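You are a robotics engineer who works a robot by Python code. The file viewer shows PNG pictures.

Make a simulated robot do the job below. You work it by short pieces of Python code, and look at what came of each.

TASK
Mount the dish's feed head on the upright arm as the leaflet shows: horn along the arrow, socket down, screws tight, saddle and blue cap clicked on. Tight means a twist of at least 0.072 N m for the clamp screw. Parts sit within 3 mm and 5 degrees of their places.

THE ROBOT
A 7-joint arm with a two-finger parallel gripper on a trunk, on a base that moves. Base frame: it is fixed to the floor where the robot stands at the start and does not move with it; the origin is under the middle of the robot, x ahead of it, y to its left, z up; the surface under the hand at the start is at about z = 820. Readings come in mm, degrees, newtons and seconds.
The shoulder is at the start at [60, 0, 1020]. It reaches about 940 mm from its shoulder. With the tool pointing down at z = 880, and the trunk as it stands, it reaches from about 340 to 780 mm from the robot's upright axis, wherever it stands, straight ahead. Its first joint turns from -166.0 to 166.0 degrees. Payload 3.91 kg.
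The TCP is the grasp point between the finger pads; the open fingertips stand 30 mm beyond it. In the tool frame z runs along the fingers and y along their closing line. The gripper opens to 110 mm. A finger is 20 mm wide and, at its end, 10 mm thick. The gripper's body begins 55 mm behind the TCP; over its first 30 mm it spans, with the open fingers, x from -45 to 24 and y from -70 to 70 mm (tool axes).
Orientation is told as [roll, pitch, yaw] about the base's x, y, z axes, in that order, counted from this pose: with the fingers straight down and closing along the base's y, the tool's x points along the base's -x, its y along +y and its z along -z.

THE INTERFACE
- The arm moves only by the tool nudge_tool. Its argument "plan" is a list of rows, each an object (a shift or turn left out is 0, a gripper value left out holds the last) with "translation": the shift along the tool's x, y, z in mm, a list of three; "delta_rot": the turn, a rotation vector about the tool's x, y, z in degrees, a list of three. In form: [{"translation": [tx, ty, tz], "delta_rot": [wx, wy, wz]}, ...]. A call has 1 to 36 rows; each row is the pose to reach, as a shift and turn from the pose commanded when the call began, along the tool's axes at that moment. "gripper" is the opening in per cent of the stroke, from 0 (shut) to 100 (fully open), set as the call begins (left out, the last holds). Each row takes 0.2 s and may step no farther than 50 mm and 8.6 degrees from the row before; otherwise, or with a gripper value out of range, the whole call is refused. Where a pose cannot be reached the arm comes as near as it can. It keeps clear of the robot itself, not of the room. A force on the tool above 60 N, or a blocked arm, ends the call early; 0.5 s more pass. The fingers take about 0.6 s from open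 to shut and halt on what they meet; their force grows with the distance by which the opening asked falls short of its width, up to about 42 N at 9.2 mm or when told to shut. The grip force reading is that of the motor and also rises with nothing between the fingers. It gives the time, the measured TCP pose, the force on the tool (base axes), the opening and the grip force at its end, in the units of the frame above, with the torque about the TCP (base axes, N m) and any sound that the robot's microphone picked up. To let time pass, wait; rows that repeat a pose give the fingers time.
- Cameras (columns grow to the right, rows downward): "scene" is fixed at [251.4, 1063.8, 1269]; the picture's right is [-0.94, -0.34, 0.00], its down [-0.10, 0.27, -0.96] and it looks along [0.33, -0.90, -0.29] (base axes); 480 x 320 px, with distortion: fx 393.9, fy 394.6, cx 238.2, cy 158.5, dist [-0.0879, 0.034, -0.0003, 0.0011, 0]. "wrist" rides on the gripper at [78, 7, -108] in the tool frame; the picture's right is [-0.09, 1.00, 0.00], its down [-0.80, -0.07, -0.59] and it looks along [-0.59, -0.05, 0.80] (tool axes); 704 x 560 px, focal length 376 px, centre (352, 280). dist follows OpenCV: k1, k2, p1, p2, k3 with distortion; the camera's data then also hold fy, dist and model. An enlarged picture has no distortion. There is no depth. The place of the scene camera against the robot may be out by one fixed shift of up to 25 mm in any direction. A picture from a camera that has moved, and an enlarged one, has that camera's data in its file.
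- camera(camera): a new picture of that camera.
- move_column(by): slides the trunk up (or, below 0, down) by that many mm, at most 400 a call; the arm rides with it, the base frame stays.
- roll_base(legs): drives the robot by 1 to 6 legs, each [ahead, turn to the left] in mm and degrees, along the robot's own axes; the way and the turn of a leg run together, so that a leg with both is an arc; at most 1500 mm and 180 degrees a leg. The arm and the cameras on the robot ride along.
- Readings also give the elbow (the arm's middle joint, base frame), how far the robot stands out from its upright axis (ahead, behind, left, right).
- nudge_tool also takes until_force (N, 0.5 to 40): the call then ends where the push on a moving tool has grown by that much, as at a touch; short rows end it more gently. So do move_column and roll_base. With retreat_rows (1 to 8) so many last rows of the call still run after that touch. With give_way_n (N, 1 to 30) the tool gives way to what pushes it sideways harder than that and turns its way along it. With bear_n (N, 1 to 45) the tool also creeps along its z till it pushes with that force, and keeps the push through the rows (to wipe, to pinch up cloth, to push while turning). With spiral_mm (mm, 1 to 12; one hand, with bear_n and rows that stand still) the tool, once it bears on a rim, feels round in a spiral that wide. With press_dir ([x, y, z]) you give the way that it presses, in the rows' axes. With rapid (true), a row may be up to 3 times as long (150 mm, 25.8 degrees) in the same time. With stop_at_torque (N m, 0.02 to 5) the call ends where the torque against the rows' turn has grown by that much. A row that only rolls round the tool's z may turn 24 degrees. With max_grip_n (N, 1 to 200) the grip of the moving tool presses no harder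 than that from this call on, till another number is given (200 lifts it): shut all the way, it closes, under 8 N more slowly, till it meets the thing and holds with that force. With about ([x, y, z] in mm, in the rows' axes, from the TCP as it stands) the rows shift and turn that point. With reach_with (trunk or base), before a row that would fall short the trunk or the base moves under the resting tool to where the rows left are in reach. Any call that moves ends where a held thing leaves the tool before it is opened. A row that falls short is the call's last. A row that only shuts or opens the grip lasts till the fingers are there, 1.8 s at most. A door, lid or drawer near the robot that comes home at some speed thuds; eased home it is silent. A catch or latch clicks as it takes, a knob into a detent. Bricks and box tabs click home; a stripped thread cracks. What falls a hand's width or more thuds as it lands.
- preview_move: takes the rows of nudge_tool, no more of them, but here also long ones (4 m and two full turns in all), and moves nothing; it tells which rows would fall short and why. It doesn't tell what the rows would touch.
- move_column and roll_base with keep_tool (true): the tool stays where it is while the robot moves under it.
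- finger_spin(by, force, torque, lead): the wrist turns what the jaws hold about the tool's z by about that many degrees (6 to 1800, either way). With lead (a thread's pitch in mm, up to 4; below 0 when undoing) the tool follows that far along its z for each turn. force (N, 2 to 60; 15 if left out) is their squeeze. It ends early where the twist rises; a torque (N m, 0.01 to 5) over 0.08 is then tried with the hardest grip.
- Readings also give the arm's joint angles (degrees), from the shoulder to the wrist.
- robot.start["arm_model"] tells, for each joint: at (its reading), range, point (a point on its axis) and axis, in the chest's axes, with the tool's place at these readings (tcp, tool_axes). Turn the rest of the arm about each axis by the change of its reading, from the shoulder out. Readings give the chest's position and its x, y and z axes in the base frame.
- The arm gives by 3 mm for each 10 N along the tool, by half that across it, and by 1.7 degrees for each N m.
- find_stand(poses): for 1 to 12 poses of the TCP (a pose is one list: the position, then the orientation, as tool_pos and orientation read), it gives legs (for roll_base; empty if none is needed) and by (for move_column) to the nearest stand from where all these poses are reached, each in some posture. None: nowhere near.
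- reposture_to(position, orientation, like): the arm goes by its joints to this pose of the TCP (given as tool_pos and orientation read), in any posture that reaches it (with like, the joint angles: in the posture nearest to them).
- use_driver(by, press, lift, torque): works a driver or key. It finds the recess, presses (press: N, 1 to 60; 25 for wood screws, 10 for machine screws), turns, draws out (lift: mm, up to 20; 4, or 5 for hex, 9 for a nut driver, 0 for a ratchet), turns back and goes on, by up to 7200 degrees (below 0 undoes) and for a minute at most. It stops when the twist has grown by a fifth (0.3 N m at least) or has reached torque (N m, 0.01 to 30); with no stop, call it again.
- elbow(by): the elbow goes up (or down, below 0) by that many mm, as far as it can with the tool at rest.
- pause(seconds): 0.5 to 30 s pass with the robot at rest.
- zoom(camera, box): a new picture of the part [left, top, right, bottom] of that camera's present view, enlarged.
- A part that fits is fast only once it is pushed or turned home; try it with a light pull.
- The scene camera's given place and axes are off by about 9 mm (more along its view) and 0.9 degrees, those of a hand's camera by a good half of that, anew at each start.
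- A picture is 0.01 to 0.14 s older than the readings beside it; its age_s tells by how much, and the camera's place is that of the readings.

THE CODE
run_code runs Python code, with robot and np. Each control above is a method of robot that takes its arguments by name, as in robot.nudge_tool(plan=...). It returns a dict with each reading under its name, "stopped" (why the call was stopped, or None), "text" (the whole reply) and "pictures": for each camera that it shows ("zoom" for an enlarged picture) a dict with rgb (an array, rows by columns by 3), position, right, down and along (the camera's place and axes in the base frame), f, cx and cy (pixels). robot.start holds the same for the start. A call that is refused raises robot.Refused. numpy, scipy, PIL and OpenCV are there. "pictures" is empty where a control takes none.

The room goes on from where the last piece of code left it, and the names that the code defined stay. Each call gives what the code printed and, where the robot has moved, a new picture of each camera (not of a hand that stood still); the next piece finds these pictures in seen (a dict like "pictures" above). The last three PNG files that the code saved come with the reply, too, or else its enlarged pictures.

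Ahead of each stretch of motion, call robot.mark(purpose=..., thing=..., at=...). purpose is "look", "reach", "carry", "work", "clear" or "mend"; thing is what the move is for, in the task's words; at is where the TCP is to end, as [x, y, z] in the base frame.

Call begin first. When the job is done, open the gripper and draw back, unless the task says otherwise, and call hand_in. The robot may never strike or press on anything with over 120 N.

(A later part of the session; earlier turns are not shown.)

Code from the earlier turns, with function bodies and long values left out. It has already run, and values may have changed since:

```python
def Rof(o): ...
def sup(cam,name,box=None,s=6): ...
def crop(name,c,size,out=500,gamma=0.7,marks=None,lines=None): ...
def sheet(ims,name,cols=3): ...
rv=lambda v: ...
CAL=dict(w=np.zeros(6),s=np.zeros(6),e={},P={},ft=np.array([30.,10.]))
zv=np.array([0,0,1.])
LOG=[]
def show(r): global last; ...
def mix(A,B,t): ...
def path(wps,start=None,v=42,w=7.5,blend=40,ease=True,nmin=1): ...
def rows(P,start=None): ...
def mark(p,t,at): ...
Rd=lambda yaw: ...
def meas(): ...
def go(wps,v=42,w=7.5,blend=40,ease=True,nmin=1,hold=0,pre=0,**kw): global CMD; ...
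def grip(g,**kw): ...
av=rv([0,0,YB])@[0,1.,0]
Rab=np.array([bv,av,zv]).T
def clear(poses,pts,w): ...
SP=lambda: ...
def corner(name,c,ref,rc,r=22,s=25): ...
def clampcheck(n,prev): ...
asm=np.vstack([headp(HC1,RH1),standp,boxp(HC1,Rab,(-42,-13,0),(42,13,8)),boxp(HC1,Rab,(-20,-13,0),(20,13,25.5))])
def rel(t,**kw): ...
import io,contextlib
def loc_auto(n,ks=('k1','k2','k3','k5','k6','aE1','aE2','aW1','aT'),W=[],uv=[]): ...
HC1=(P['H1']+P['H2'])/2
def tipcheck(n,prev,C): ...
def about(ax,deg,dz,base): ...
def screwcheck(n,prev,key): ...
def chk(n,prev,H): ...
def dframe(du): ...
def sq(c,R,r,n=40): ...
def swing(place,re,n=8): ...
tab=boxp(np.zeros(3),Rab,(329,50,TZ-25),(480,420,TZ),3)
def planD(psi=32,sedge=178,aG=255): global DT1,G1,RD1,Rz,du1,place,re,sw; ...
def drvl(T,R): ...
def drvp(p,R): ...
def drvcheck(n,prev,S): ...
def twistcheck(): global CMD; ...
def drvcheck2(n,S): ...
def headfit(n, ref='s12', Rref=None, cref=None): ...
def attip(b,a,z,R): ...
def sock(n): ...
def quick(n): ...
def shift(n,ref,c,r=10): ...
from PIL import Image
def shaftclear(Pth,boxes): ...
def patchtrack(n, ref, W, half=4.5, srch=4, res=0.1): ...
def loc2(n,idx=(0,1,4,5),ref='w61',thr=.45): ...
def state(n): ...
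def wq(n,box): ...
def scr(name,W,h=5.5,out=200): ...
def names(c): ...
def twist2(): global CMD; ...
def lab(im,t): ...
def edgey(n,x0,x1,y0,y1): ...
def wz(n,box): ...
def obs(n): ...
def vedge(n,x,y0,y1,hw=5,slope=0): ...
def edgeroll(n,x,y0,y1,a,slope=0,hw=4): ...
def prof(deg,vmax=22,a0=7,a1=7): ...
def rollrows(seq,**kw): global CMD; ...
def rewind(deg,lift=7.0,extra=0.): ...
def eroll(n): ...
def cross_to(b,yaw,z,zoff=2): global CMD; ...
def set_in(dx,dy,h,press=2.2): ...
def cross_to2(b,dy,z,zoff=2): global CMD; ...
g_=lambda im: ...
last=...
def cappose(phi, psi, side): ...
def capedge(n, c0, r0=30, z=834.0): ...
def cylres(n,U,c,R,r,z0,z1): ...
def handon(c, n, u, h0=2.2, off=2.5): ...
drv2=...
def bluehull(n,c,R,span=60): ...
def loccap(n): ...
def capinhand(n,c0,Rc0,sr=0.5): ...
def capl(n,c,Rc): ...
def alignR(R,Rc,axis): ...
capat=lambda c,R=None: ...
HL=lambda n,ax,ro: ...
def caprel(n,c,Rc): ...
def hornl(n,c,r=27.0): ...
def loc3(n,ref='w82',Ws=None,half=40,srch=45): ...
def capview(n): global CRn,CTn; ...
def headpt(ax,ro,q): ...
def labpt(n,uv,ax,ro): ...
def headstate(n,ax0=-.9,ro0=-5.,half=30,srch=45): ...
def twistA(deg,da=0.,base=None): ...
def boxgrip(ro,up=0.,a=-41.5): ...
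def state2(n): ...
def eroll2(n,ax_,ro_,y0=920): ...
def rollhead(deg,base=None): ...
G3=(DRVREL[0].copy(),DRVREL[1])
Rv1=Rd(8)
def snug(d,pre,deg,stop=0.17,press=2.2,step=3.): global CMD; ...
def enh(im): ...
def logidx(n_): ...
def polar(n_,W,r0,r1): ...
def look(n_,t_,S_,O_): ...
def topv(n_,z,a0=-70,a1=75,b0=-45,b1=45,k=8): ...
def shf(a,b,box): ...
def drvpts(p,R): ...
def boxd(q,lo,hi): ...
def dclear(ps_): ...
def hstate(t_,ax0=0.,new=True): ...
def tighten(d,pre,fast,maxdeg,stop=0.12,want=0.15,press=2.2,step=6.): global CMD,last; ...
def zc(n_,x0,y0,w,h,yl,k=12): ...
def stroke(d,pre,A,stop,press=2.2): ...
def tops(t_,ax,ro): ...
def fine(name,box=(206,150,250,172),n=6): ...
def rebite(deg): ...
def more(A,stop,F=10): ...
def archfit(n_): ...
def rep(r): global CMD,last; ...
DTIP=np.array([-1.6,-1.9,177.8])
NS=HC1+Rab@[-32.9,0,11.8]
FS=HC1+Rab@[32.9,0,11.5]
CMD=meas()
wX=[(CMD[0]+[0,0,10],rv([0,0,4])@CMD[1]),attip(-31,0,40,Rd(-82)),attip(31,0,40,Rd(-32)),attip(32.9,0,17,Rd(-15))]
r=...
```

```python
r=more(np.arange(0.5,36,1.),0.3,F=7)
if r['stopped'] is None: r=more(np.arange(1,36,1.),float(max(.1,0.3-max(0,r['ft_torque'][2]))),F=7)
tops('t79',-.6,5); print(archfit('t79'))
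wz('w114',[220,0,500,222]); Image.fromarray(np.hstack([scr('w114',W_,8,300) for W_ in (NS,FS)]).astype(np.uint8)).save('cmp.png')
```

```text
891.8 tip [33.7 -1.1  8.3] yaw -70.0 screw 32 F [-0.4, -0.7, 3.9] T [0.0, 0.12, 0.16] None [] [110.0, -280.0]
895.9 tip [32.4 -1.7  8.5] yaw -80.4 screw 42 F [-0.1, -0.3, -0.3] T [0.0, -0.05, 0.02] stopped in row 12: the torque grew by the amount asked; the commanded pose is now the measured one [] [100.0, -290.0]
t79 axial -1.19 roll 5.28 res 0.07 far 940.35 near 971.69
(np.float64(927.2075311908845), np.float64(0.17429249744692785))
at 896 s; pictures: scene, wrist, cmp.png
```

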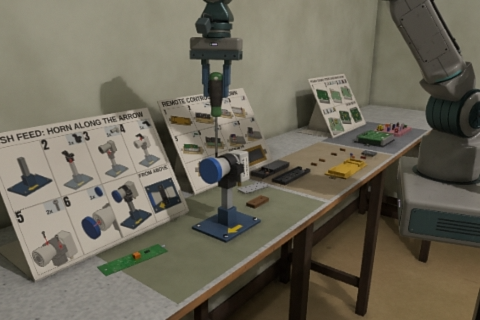

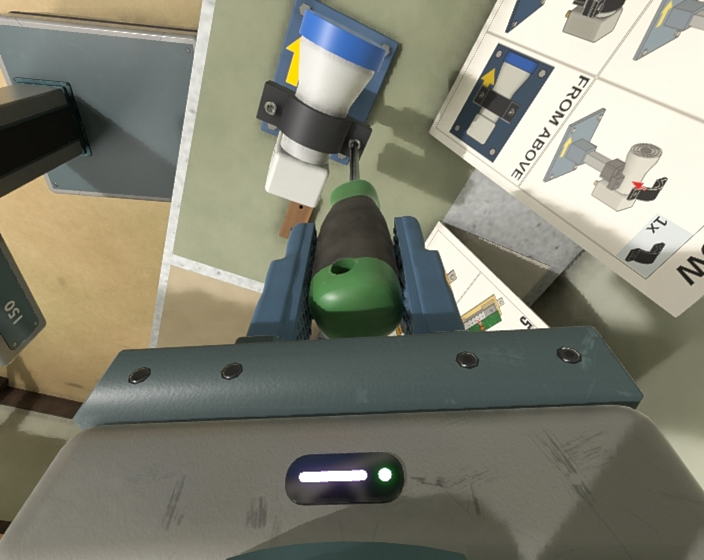

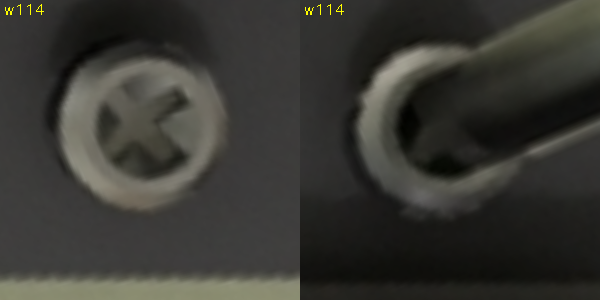

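```python
r=more(np.arange(0.5,24,1.),0.3,F=7)
if r['stopped'] and r['ft_torque'][2]<0.1 and (-38-r['orientation'][2])%90<58: r=more(np.arange(0.5,16,1.),0.3,F=7)
r=rep(robot.nudge_tool(plan=[dict(translation=[0,0,-z],delta_rot=[0,0,-a]) for z,a in ((2.,1.5),(6.,2.5),(10.,2.5))],about=[float(x) for x in DTIP]))
look('w115','t80',FS,NS); tops('t80',-1.2,5); print(archfit('t80'))
Image.fromarray(np.hstack([scr('w115',W_,8,400) for W_ in (NS,FS)]).astype(np.uint8)).save('cmp.png')
```

```text
904.0 tip [31.8 -2.2  8.4] yaw -89.3 screw 51 F [-0.2, 0.5, 0.1] T [-0.04, 0.03, 0.17] stopped in row 12: the torque grew by the amount asked; the commanded pose is now the measured one [] [90.0, -300.0]
905.1 tip [33.1 -0.8 18. ] yaw -86.8 screw 49 F [0.3, 0.3, -1.4] T [0.02, -0.01, 0.02] None [] [90.0, -290.0]
t80 t 905.1 socket edge 1448.00 far top 942.12 near top 972.77
(4.99, 0.09, [1490.2, 1497.7])
tip [33.27 -0.32 18.07] [array([2117.66,  849.36]), array([1614.41,  697.35])]
t80 axial -1.62 roll 5.15 res 0.07 far 942.31 near 972.16
(np.float64(927.2166064911725), np.float64(0.18488697703764867))
at 905 s; pictures: scene, wrist, b.png, cmp.png
```

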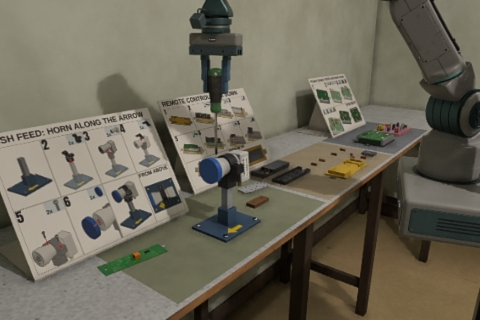

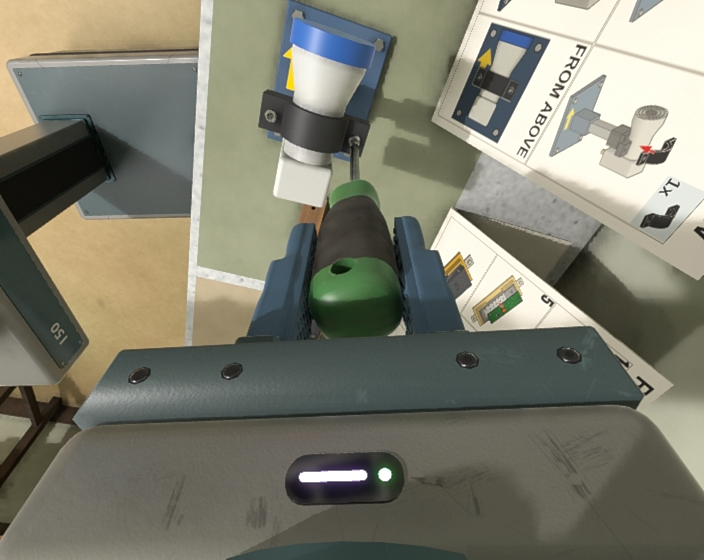

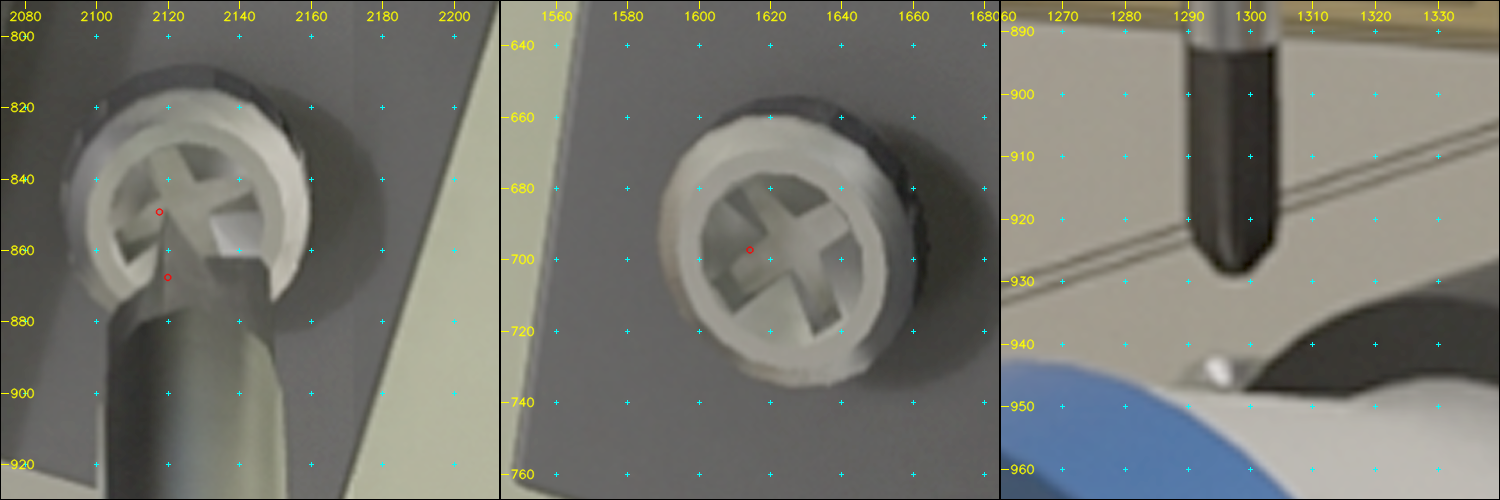

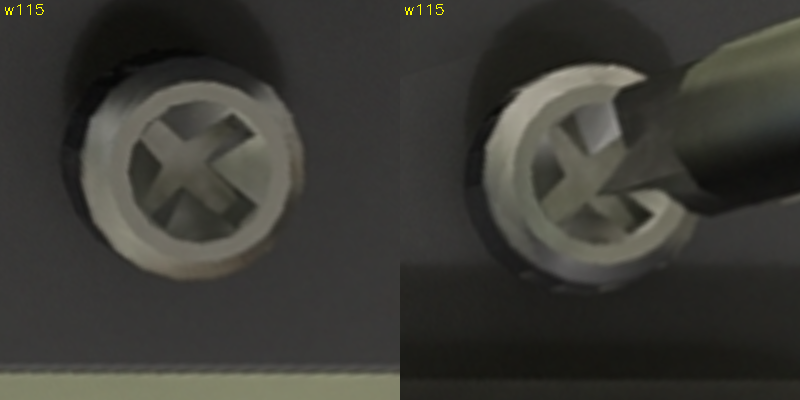

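```python
DTIP=np.array([-1.5,-1.2,177.8]); CMD=meas()
wX=[attip(32,0,41,Rd(-74)),attip(-32,0,41,Rd(-12)),attip(-32.9,0,17.5,Rd(8))]
print(dclear(path(wX,CMD,v=5,w=4,blend=10)))
mark('mend','near clamp screw',wX[-1][0])
r=go(wX,v=16,w=8.2,blend=10,hold=1)
look('w116','t81',NS,FS); tops('t81',-1.6,5)
Image.fromarray(np.hstack([scr('w116',W_,8,400) for W_ in (NS,FS)]).astype(np.uint8)).save('cmp.png')
```

```text
[ 5.4  5.2  5.3  7.6 10.6 12.  11.8 11.8 11.8 11.8 11.8 11.8 11.8 11.8 11.8 11.8 11.8 11.8 11.8 12.  11.4  9.   5.9  4.4  4.5  4.6  4.7]
rows 15
t: 908.6
tool_pos: [534.1, 236.0, 1175.2]
orientation: [0.1, -0.2, 7.9]
force: [0.3, 0.0, -1.6]
ft_torque: [0.0, 0.01, -0.01]
width: 33.2
grip_force: 41.6
joint angles: [-38.9, 23.6, -17.3, 83.8, 7.2, 73.5, 13.0]
elbow: [208.2, 105.5, 1445.0]
joints allow a turn about the tool's z of: [200.0, -200.0]
robot x, y, heading: [1.6, -2.4, 0.2]
chest position: [-0.2, -0.2, 1109.2]
aim [ 535.35  236.7  1174.66] [0. 0. 8.] meas [ 533.81  236.91 1175.85] [ 0.04 -0.18  7.83]
t81 t 908.6 socket edge 1448.00 far top 941.93 near top 972.78
(4.99, 0.1, [1490.2, 1497.7])
tip [-34.24   0.33  18.97] [array([2119.36,  858.8 ]), array([1956.16, 1283.74])]
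t81 axial -1.62 roll 5.15 res 0.07 far 942.09 near 972.15
at 909 s; pictures: scene, wrist, b.png, cmp.png
```

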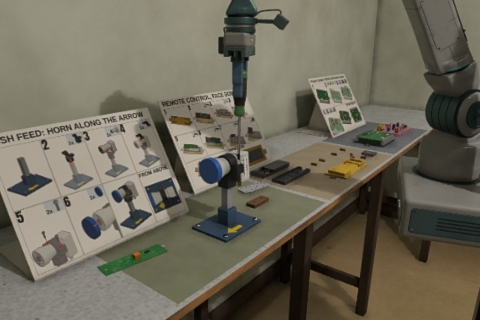

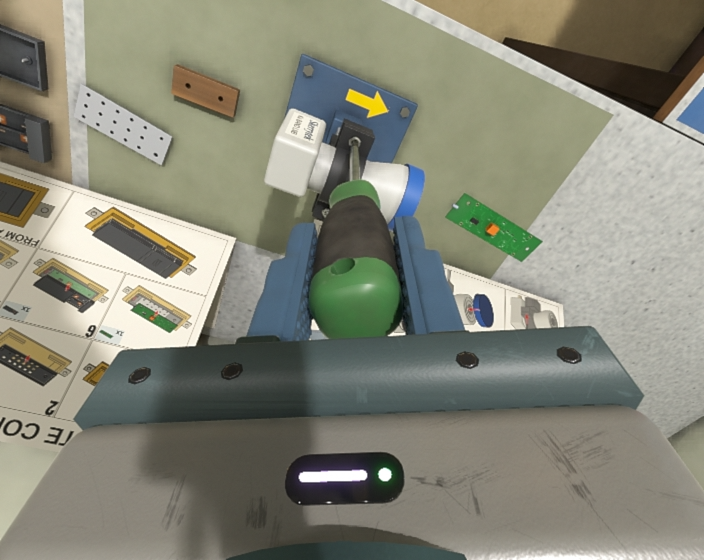

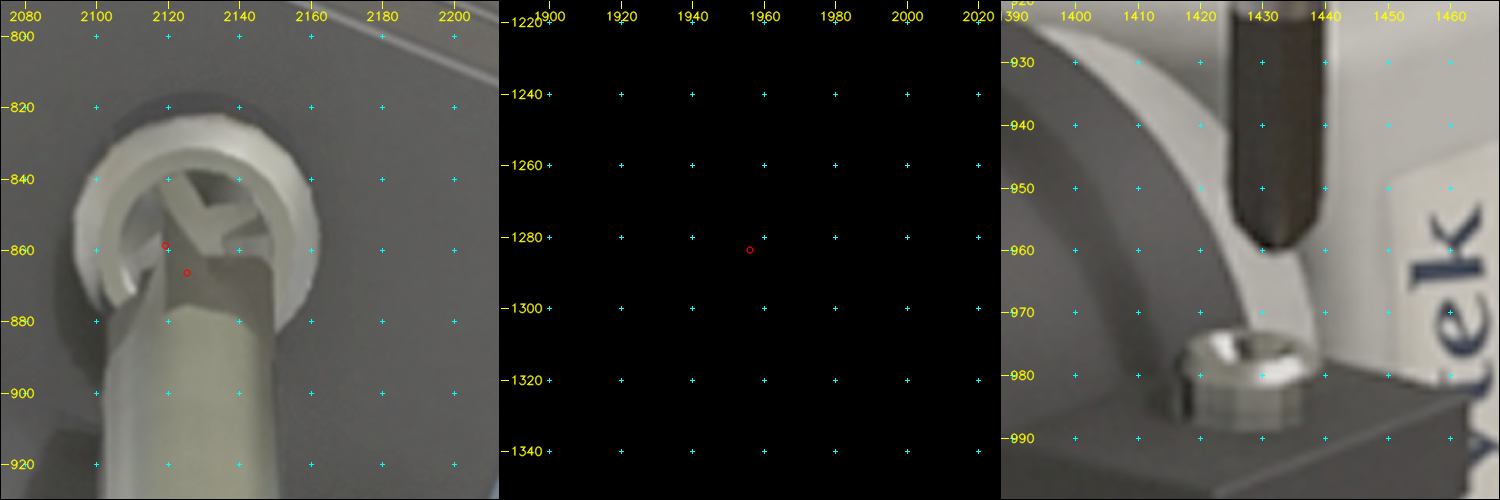

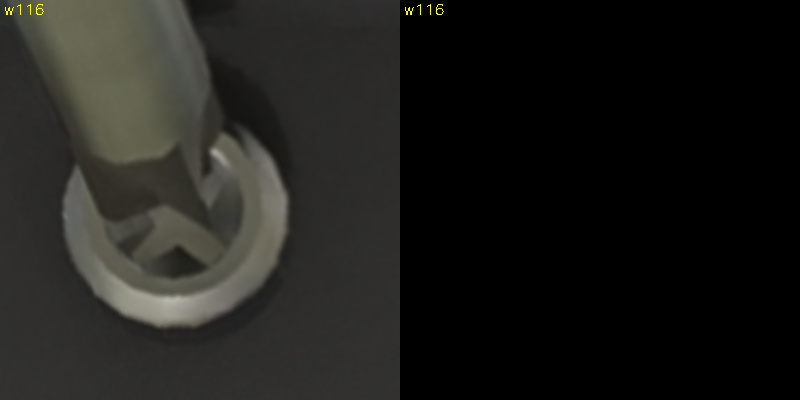

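```python
mark('mend','near clamp screw',attip(-32.9,0,8.4,Rd(-6))[0])
r=stroke([-1.0,0.25,6.3],-6,list(4+1.*np.arange(1,32)),0.3)
for it in range(2):
    if r['stopped'] and r['ft_torque'][2]<0.1 and (-38-r['orientation'][2])%90<62: r=more(np.arange(0.5,20,.9),0.3,F=7)
r=rep(robot.nudge_tool(plan=[dict(translation=[0,0,-z],delta_rot=[0,0,-a]) for z,a in ((2.,1.5),(7.,2.5),(13.,2.5))],about=[float(x) for x in DTIP]))
sup('wrist','w117',[240,0,480,330]); CAL['e']['w117']=np.zeros(6); tops('t82',-1.6,5); print(archfit('t82'))
Image.fromarray(np.hstack([scr('w117',W_,8,400) for W_ in (NS,FS)]).astype(np.uint8)).save('cmp.png')
```

```text
916.1 tip [-31.   -1.    7.7] yaw -19.1 screw 71 F [0.7, -0.4, 4.7] T [-0.13, -0.03, 0.92] None [] [170.0, -230.0]
917.3 tip [-32.2  -1.5  18.6] yaw -18.8 screw 71 F [-0.2, 0.8, -0.4] T [-0.01, 0.01, 0.0] None [] [170.0, -230.0]
t82 axial -1.94 roll 5.12 res 0.06 far 942.02 near 973.93
(np.float64(927.13973529613), np.float64(0.150155147918655))
at 917 s; pictures: scene, wrist, cmp.png
```

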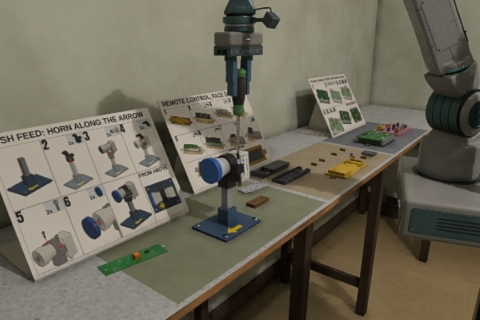

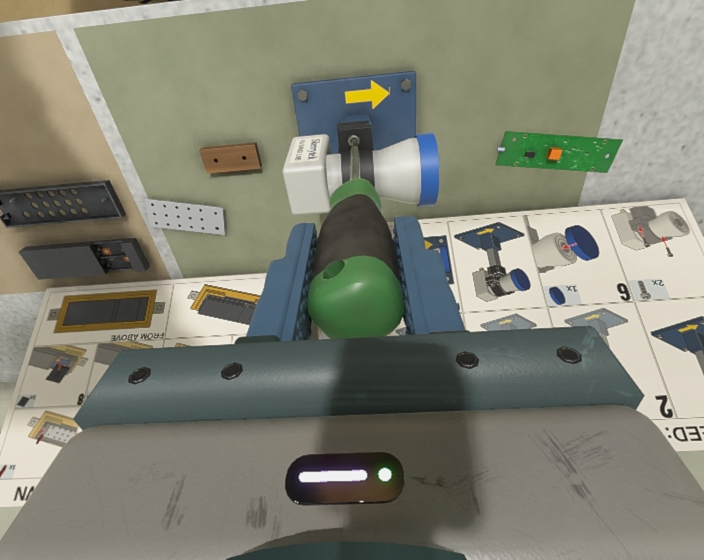

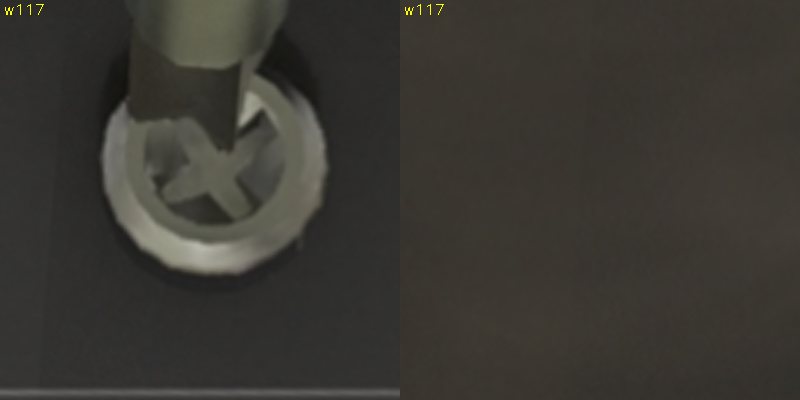

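```python
print([l for r_ in LOG[-30:] for l in r_['text'].split('\n') if 'heard' in l or 'crack' in l])
CMD=meas(); up3=(G3[0]+[0,0,108],G3[1])
wD=[attip(-44,-4,36,Rd(-14)),(np.array([500,195,1192.]),Rv1),(np.array([440,165,1140.]),mix(up3,(zv,Rv1),.55)[1]),up3]
BXS=[((-27,-60.5,-52),(24,-20,24)),((-25,-14,-25),(25,14,26)),((-43,-14,-25),(43,14,8)),((-32,18,-32),(32,70,32))]
ps_=path(wD,CMD,v=8,w=3,blend=30); dc=dclear(ps_); print(dc); assert dc.min()>3.5 and dc[5:].min()>10
mark('carry','screwdriver',G3[0])
r=go(wD,v=32,w=7.8,blend=30)
r=show(robot.move_column(by=-100)); CMD=(CMD[0]-[0,0,100],CMD[1])
r=go([(G3[0]-[0,0,2.5],G3[1])],v=2,blend=1,until_force=2)
```

```text
[]
[  5.2   9.1  14.5  17.8  19.3  20.6  21.7  23.   24.4  26.   27.7  30.6  35.6  41.8  48.4  55.2  62.   68.7  75.1  81.3  87.2  92.8  98.1 103.1 105.7 108.1
 110.2 112.1 113.6 114.7 115.1 114.8 114.  112.6 110.9 108.1 105.1 102.2  99.6  97.4  95.4  93.9  92.9  92.3  92.1  92.4  93.2  94.4  95.6  96.8  98.   99.1
 100.1 101.  101.7 102.1 102.3]
rows 23
t: 922.3
tool_pos: [396.4, 148.6, 943.2]
orientation: [2.9, 86.2, 131.8]
force: [-1.0, 0.7, -1.0]
ft_torque: [0.03, 0.04, 0.02]
width: 33.2
grip_force: 42.1
joint angles: [-66.9, 54.1, -11.9, 125.8, -68.4, 77.5, -4.4]
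elbow: [198.4, 300.9, 1300.4]
joints allow a turn about the tool's z of: [230.0, -170.0]
robot x, y, heading: [1.6, -2.4, 0.2]
chest position: [-0.0, 0.5, 1108.1]
aim [397.62 147.98 944.77] [  3.52  86.47 132.02] meas [396.47 148.36 942.79] [  2.16  86.23 131.09]
t: 924.1
tool_pos: [397.0, 147.5, 846.0]
orientation: [1.6, 86.3, 130.3]
force: [-0.5, -0.2, -0.5]
ft_torque: [0.05, 0.02, 0.02]
width: 33.2
grip_force: 42.7
joint angles: [-67.4, 54.1, -12.6, 125.7, -68.0, 77.0, -4.7]
elbow: [193.6, 298.6, 1202.7]
robot x, y, heading: [1.6, -2.4, 0.2]
chest position: [0.1, -0.6, 1008.2]
rows 8
t: 925.9
tool_pos: [397.0, 149.0, 839.9]
orientation: [1.8, 86.1, 130.5]
force: [-0.1, 0.1, -1.3]
ft_torque: [0.03, 0.0, 0.0]
width: 33.2
grip_force: 41.5
joint angles: [-67.4, 55.0, -12.4, 125.3, -67.9, 76.8, -4.3]
elbow: [194.4, 300.6, 1197.8]
joints allow a turn about the tool's z of: [230.0, -170.0]
robot x, y, heading: [1.6, -2.4, 0.2]
chest position: [0.1, -0.6, 1008.2]
stopped in row 6: the force on the tool changed by as much as was asked; the commanded pose now lies on the row's line, as far along as the tool got
aim [397.62 147.98 834.27] [  3.52  86.47 132.02] meas [395.82 149.71 838.29] [  2.08  86.12 130.86]
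at 926 s; pictures: scene, wrist
```

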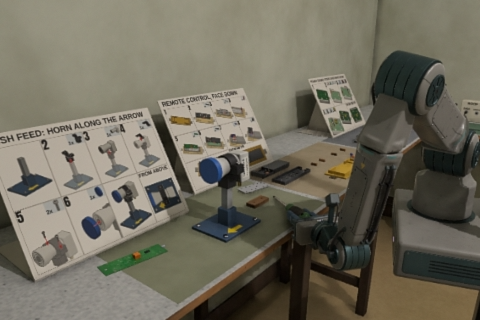

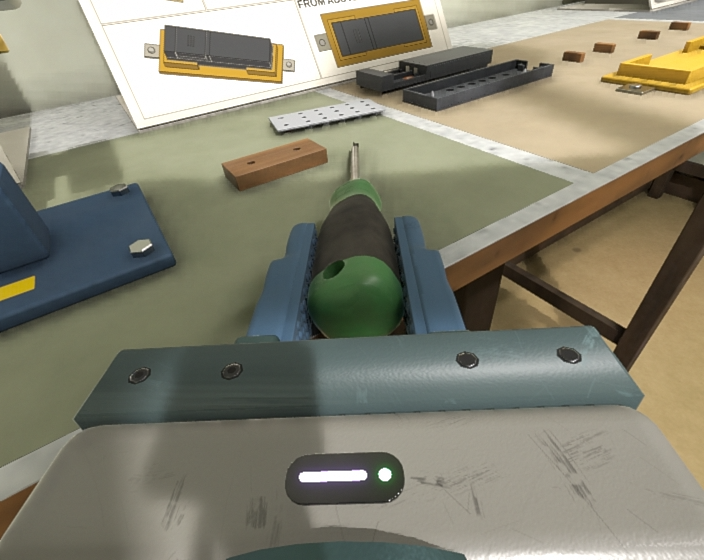

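```python
mark('clear','screwdriver',CMD[0])
r=grip(50); DRVREL2=meas()
sup('wrist','w118',[240,100,480,330]); CAL['e']['w118']=np.zeros(6)
BG1=boxgrip(5.1,58,a=-42); 
wA=[(G3[0]+[0,0,40]-6*G3[1][:,2],G3[1]),(np.array([405,145,965.]),mix(BG1,G3,.72)[1]),(np.array([500,165,1062.]),mix(BG1,G3,.15)[1]),BG1]
ps_=path(wA,CMD,v=10,w=2)
cl_={nm_:clear(ps_,pts_,66) for nm_,pts_ in [('asm',asm),('tab',tab),('drv2',drv2)]}; print(cl_)
sheet([crop(n_,(2150,1200),1400,600,.6) for n_ in ('w91','w118')],'b.png',2)
assert cl_['asm'].min()>7
mark('mend','feed head, to turn it plumb',boxgrip(5.1,0,a=-42)[0])
r=go(wA,v=36,gripper=60,hold=1)
sup('wrist','w119',[240,100,480,330]); CAL['e']['w119']=np.zeros(6); tops('t83',-1.9,5); state2('t83')
Image.fromarray(np.hstack([scr('w119',W_,8,400) for W_ in (NS,FS)]).astype(np.uint8)).save('cmp.png')
```

```text
t: 926.5
tool_pos: [397.0, 149.1, 839.9]
orientation: [1.8, 86.1, 130.6]
force: [-0.4, 0.0, -0.4]
mean force: [-0.25, -0.15, -0.21]
ft_torque: [0.01, -0.02, -0.01]
width: 55.3
grip_force: 0.2
joint angles: [-67.4, 55.0, -12.4, 125.2, -67.9, 76.9, -4.3]
elbow: [194.4, 300.6, 1197.8]
joints allow a turn about the tool's z of: [230.0, -170.0]
robot x, y, heading: [1.6, -2.4, 0.2]
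chest position: [-0.0, -0.6, 1008.2]
{'asm': array([ 44.82,  88.63, 130.07, 132.64,   9.56,  30.04,  12.32,  36.31]), 'tab': array([ 8.57, 51.49, 89.86, 99.19, 10.07, 11.88, 10.28, 19.69]), 'drv2': array([ 22.08,  57.08,  65.1 , 127.08,  16.87,  16.71,  17.35,  17.46])}
rows 18
t: 930.4
tool_pos: [560.7, 183.2, 1037.0]
orientation: [5.0, 0.0, 71.7]
force: [0.0, -0.4, -0.1]
ft_torque: [0.0, 0.01, 0.02]
width: 66.2
grip_force: 0.0
joint angles: [-25.2, 27.3, -9.1, 83.6, 7.3, 73.6, -57.0]
elbow: [251.4, 82.1, 1326.6]
joints allow a turn about the tool's z of: [270.0, -160.0]
robot x, y, heading: [1.6, -2.4, 0.2]
chest position: [-0.1, -0.8, 1008.2]
aim [ 560.15  183.98 1037.13] [ 5.1   0.   71.93] meas [ 561.35  184.03 1038.03] [ 4.97 -0.02 71.7 ]
t83 axial -1.94 roll 5.12 res 0.06 far 942.23 near 973.97
t83 t 930.4 socket edge 1448.10 far top 942.06 near top 973.69
at 930 s; pictures: scene, wrist, b.png, cmp.png
```

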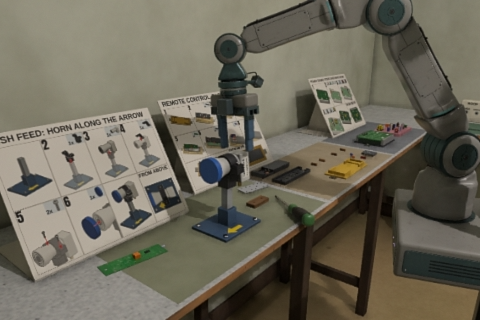

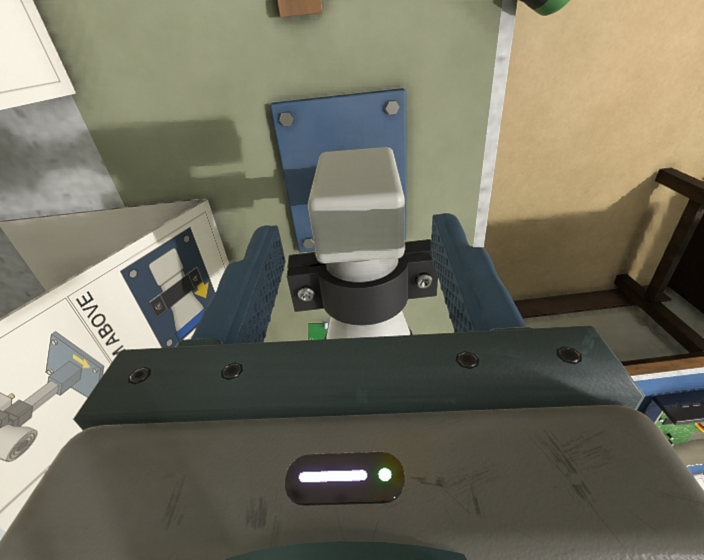

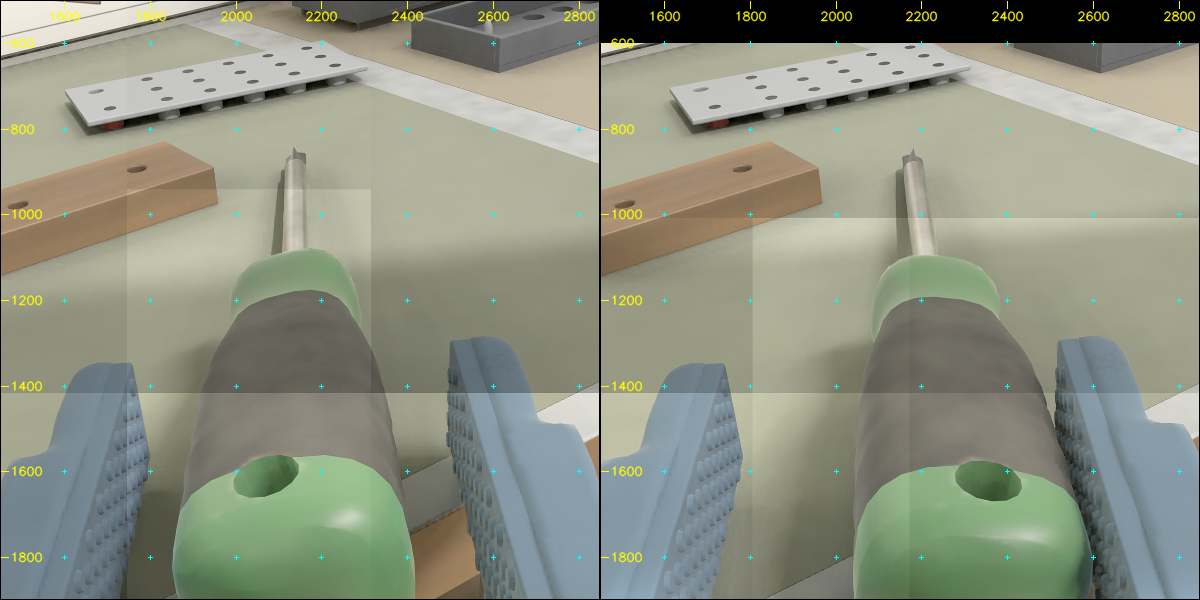

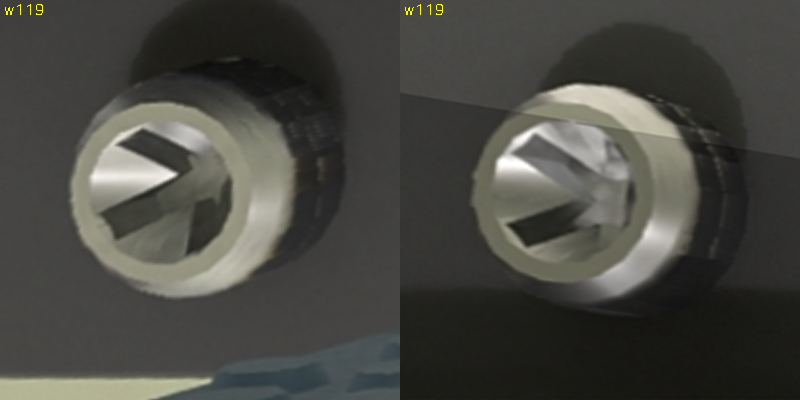

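```python
B1=boxgrip(5.1,0,a=-42)
r=go([B1],v=20,blend=1)
def sockroll(t_,ax=-1.8):
    quick(t_)
    with contextlib.redirect_stdout(io.StringIO()): e=state2(t_)
    return 5.12+(e-1448.1+1.47*(ax+1.94))/2.0
hist=[]; cmd=0.
with contextlib.redirect_stdout(io.StringIO()):
    r=grip(0); step=4.5
    for it in range(6):
        cmd-=step; p_,R_=rollhead(cmd,B1)
        r=go([(p_+4*av,R_)],v=2,w=1.5,blend=1,ease=False)
        ro_=sockroll('tt'); hist.append((round(cmd,1),round(float(ro_),2),r['orientation'],r['force'],r['ft_torque'],r['t']))
        if ro_<2.6 or np.linalg.norm(r['ft_torque'])>1.8: break
        step=float(np.clip(ro_-1.8,.8,2.))
    B2=boxgrip(float(ro_),0,a=-42); B3=boxgrip(float(ro_),60,a=-42)
    mark('clear','feed head',B3[0])
    pl=rows([B2,B2]+path([B3],B2,v=22,blend=1),CMD)
    r=show(robot.nudge_tool(plan=pl,gripper=60)); CMD=B3
print(r['text'])
for h_ in hist: print(h_)
sup('wrist','w120',[240,100,480,330]); CAL['e']['w120']=np.zeros(6); tops('t84',-1.8,float(ro_)); state2('t84'); print(archfit('t84'))
Image.fromarray(np.vstack([np.hstack([scr(n_,W_,8,400) for W_ in (NS,FS)]) for n_ in ('w119','w120')]).astype(np.uint8)).save('cmp.png')
```

```text
rows 5
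t: 931.7
tool_pos: [557.1, 184.3, 979.2]
orientation: [5.0, 0.0, 71.7]
force: [0.5, -1.1, -0.6]
ft_torque: [0.02, 0.0, -0.01]
width: 66.2
grip_force: 0.0
joint angles: [-26.2, 29.8, -10.0, 89.6, 8.6, 65.3, -58.3]
elbow: [260.2, 93.5, 1318.6]
joints allow a turn about the tool's z of: [270.0, -170.0]
robot x, y, heading: [1.6, -2.4, 0.2]
chest position: [0.1, -0.8, 1008.1]
aim [555.25 185.58 979.36] [ 5.1   0.   71.93] meas [557.   184.13 979.3 ] [ 4.94  0.04 71.64]
t: 936.2
tool_pos: [558.3, 184.1, 1037.8]
orientation: [1.7, 0.1, 72.0]
force: [-0.6, -0.8, -0.5]
ft_torque: [0.02, 0.02, -0.01]
width: 65.8
grip_force: 0.2
joint angles: [-27.3, 25.6, -10.3, 86.1, 5.7, 70.2, -56.1]
elbow: [237.1, 82.3, 1337.0]
joints allow a turn about the tool's z of: [270.0, -130.0]
trunk travel left (down, up): [-454.0, 156.0]
robot x, y, heading: [1.6, -2.4, 0.2]
stands out: [622.0, 250.0, 258.0, 258.0]
chest position: [-0.3, -0.5, 1007.9]
chest axes: [[1.0, -0.0001, 0.0], [0.0001, 1.0, -0.0001], [0.0, 0.0001, 1.0]]
(-4.5, 3.81, [3.1, 0.0, 71.8], [-6.7, -6.1, 2.0], [0.79, 1.24, 0.06], 933.8)
(-6.5, 1.77, [1.0, 0.0, 71.9], [-7.3, -6.9, 3.6], [0.38, 0.98, 0.1], 934.4)
t84 axial -2.74 roll 1.11 res 0.03 far 942.36 near 973.43
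t84 t 936.2 socket edge 1441.09 far top 942.10 near top 973.40
(np.float64(927.2060621039608), np.float64(0.19629116286263099))
at 938 s; pictures: scene, wrist, cmp.png
```

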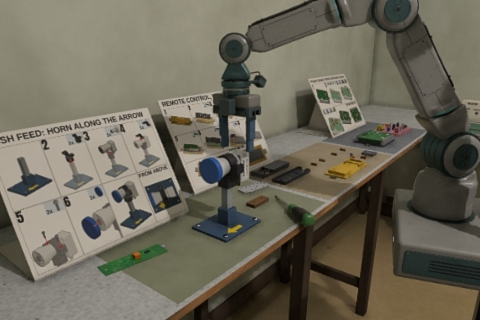

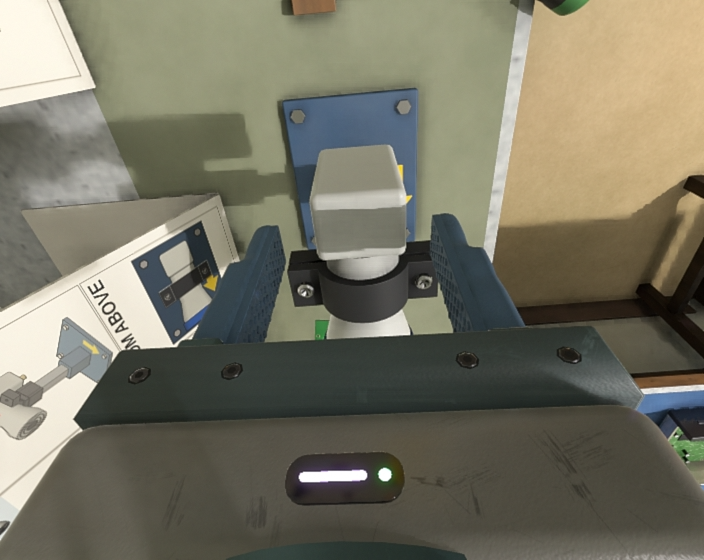

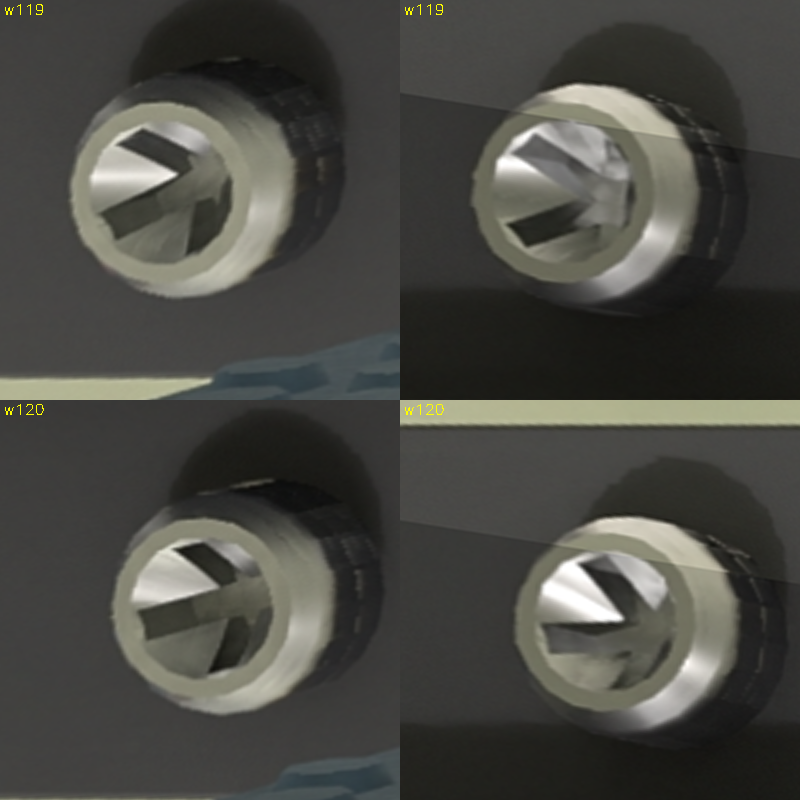

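```python
tops('t85',-2.7,1.1)
for nm_,bx in dict(cap=(1185,960,1260,1090),saddle=(1300,1100,1400,1130),sadear=(1395,1018,1450,1052),ear=(1392,990,1440,1012),boxr=(1470,930,1505,1080),nearhead=(1412,966,1444,992)).items():
    print(nm_,[(b_,shf('t52',b_,bx)[0]) for b_ in ('t65','t72','t77','t80','t83','t84','t85')])
L_=['t46','t52','t65','t70','t72','t77','t80','t81','t82','t83','t84','t85']
A_=[np.vstack([zc(n_,1283,934,34,18,942,8),zc(n_,1410,964,34,30,973,8)]) for n_ in L_]
Image.fromarray(np.vstack([np.hstack(A_[i:i+6]) for i in range(0,len(A_),6)])).save('a.png')
sheet([crop(n_,(1380,1010),280,800,.6) for n_ in ('t83','t85')],'b.png',2)
sheet([crop(n_,(2170,1600),1000,800,.6) for n_ in ('w119','w120')],'c.png',2)
```

```text
t85 axial -4.02 roll 0.88 res 0.06 far 942.43 near 973.40
cap [('t65', array([-0.46,  0.35], dtype=float32)), ('t72', array([-2.09,  0.87], dtype=float32)), ('t77', array([-0.66,  0.53], dtype=float32)), ('t80', array([ 0.23, -0.26], dtype=float32)), ('t83', array([ 0.44, -0.4 ], dtype=float32)), ('t84', array([ 0.86, -0.92], dtype=float32)), ('t85', array([ 1.11, -1.42], dtype=float32))]
saddle [('t65', array([0.05, 0.02], dtype=float32)), ('t72', array([0.05, 0.01], dtype=float32)), ('t77', array([0.01, 0.  ], dtype=float32)), ('t80', array([0.04, 0.03], dtype=float32)), ('t83', array([ 0.07, -0.  ], dtype=float32)), ('t84', array([0.02, 0.02], dtype=float32)), ('t85', array([0.03, 0.02], dtype=float32))]
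sadear [('t65', array([-1.95,  0.78], dtype=float32)), ('t72', array([ 1.38, -0.55], dtype=float32)), ('t77', array([ 2.14, -0.77], dtype=float32)), ('t80', array([ 2.4 , -0.86], dtype=float32)), ('t83', array([ 3.19, -1.16], dtype=float32)), ('t84', array([ 1.24, -0.4 ], dtype=float32)), ('t85', array([ 2.37, -0.75], dtype=float32))]
ear [('t65', array([-1.99,  0.29], dtype=float32)), ('t72', array([-3.78, -0.67], dtype=float32)), ('t77', array([-3.45,  1.1 ], dtype=float32)), ('t80', array([-3.77,  0.91], dtype=float32)), ('t83', array([-3.62,  0.98], dtype=float32)), ('t84', array([-2.77,  0.64], dtype=float32)), ('t85', array([-3.17,  0.75], dtype=float32))]
boxr [('t65', array([-1.71,  1.02], dtype=float32)), ('t72', array([-1.12, -2.32], dtype=float32)), ('t77', array([ 0.42, -2.7 ], dtype=float32)), ('t80', array([ 2.08, -3.49], dtype=float32)), ('t83', array([ 2.63, -3.34], dtype=float32)), ('t84', array([ 2.46, -1.25], dtype=float32)), ('t85', array([ 4.2 , -1.73], dtype=float32))]
nearhead [('t65', array([-0.49, -0.52], dtype=float32)), ('t72', array([ 0.06, -1.65], dtype=float32)), ('t77', array([-0.35,  0.15], dtype=float32)), ('t80', array([-0.44, -0.06], dtype=float32)), ('t83', array([ 0.02, -0.04], dtype=float32)), ('t84', array([ 0.23, -0.32], dtype=float32)), ('t85', array([ 0.22, -0.28], dtype=float32))]
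at 941 s; pictures: a.png, b.png, c.png
```

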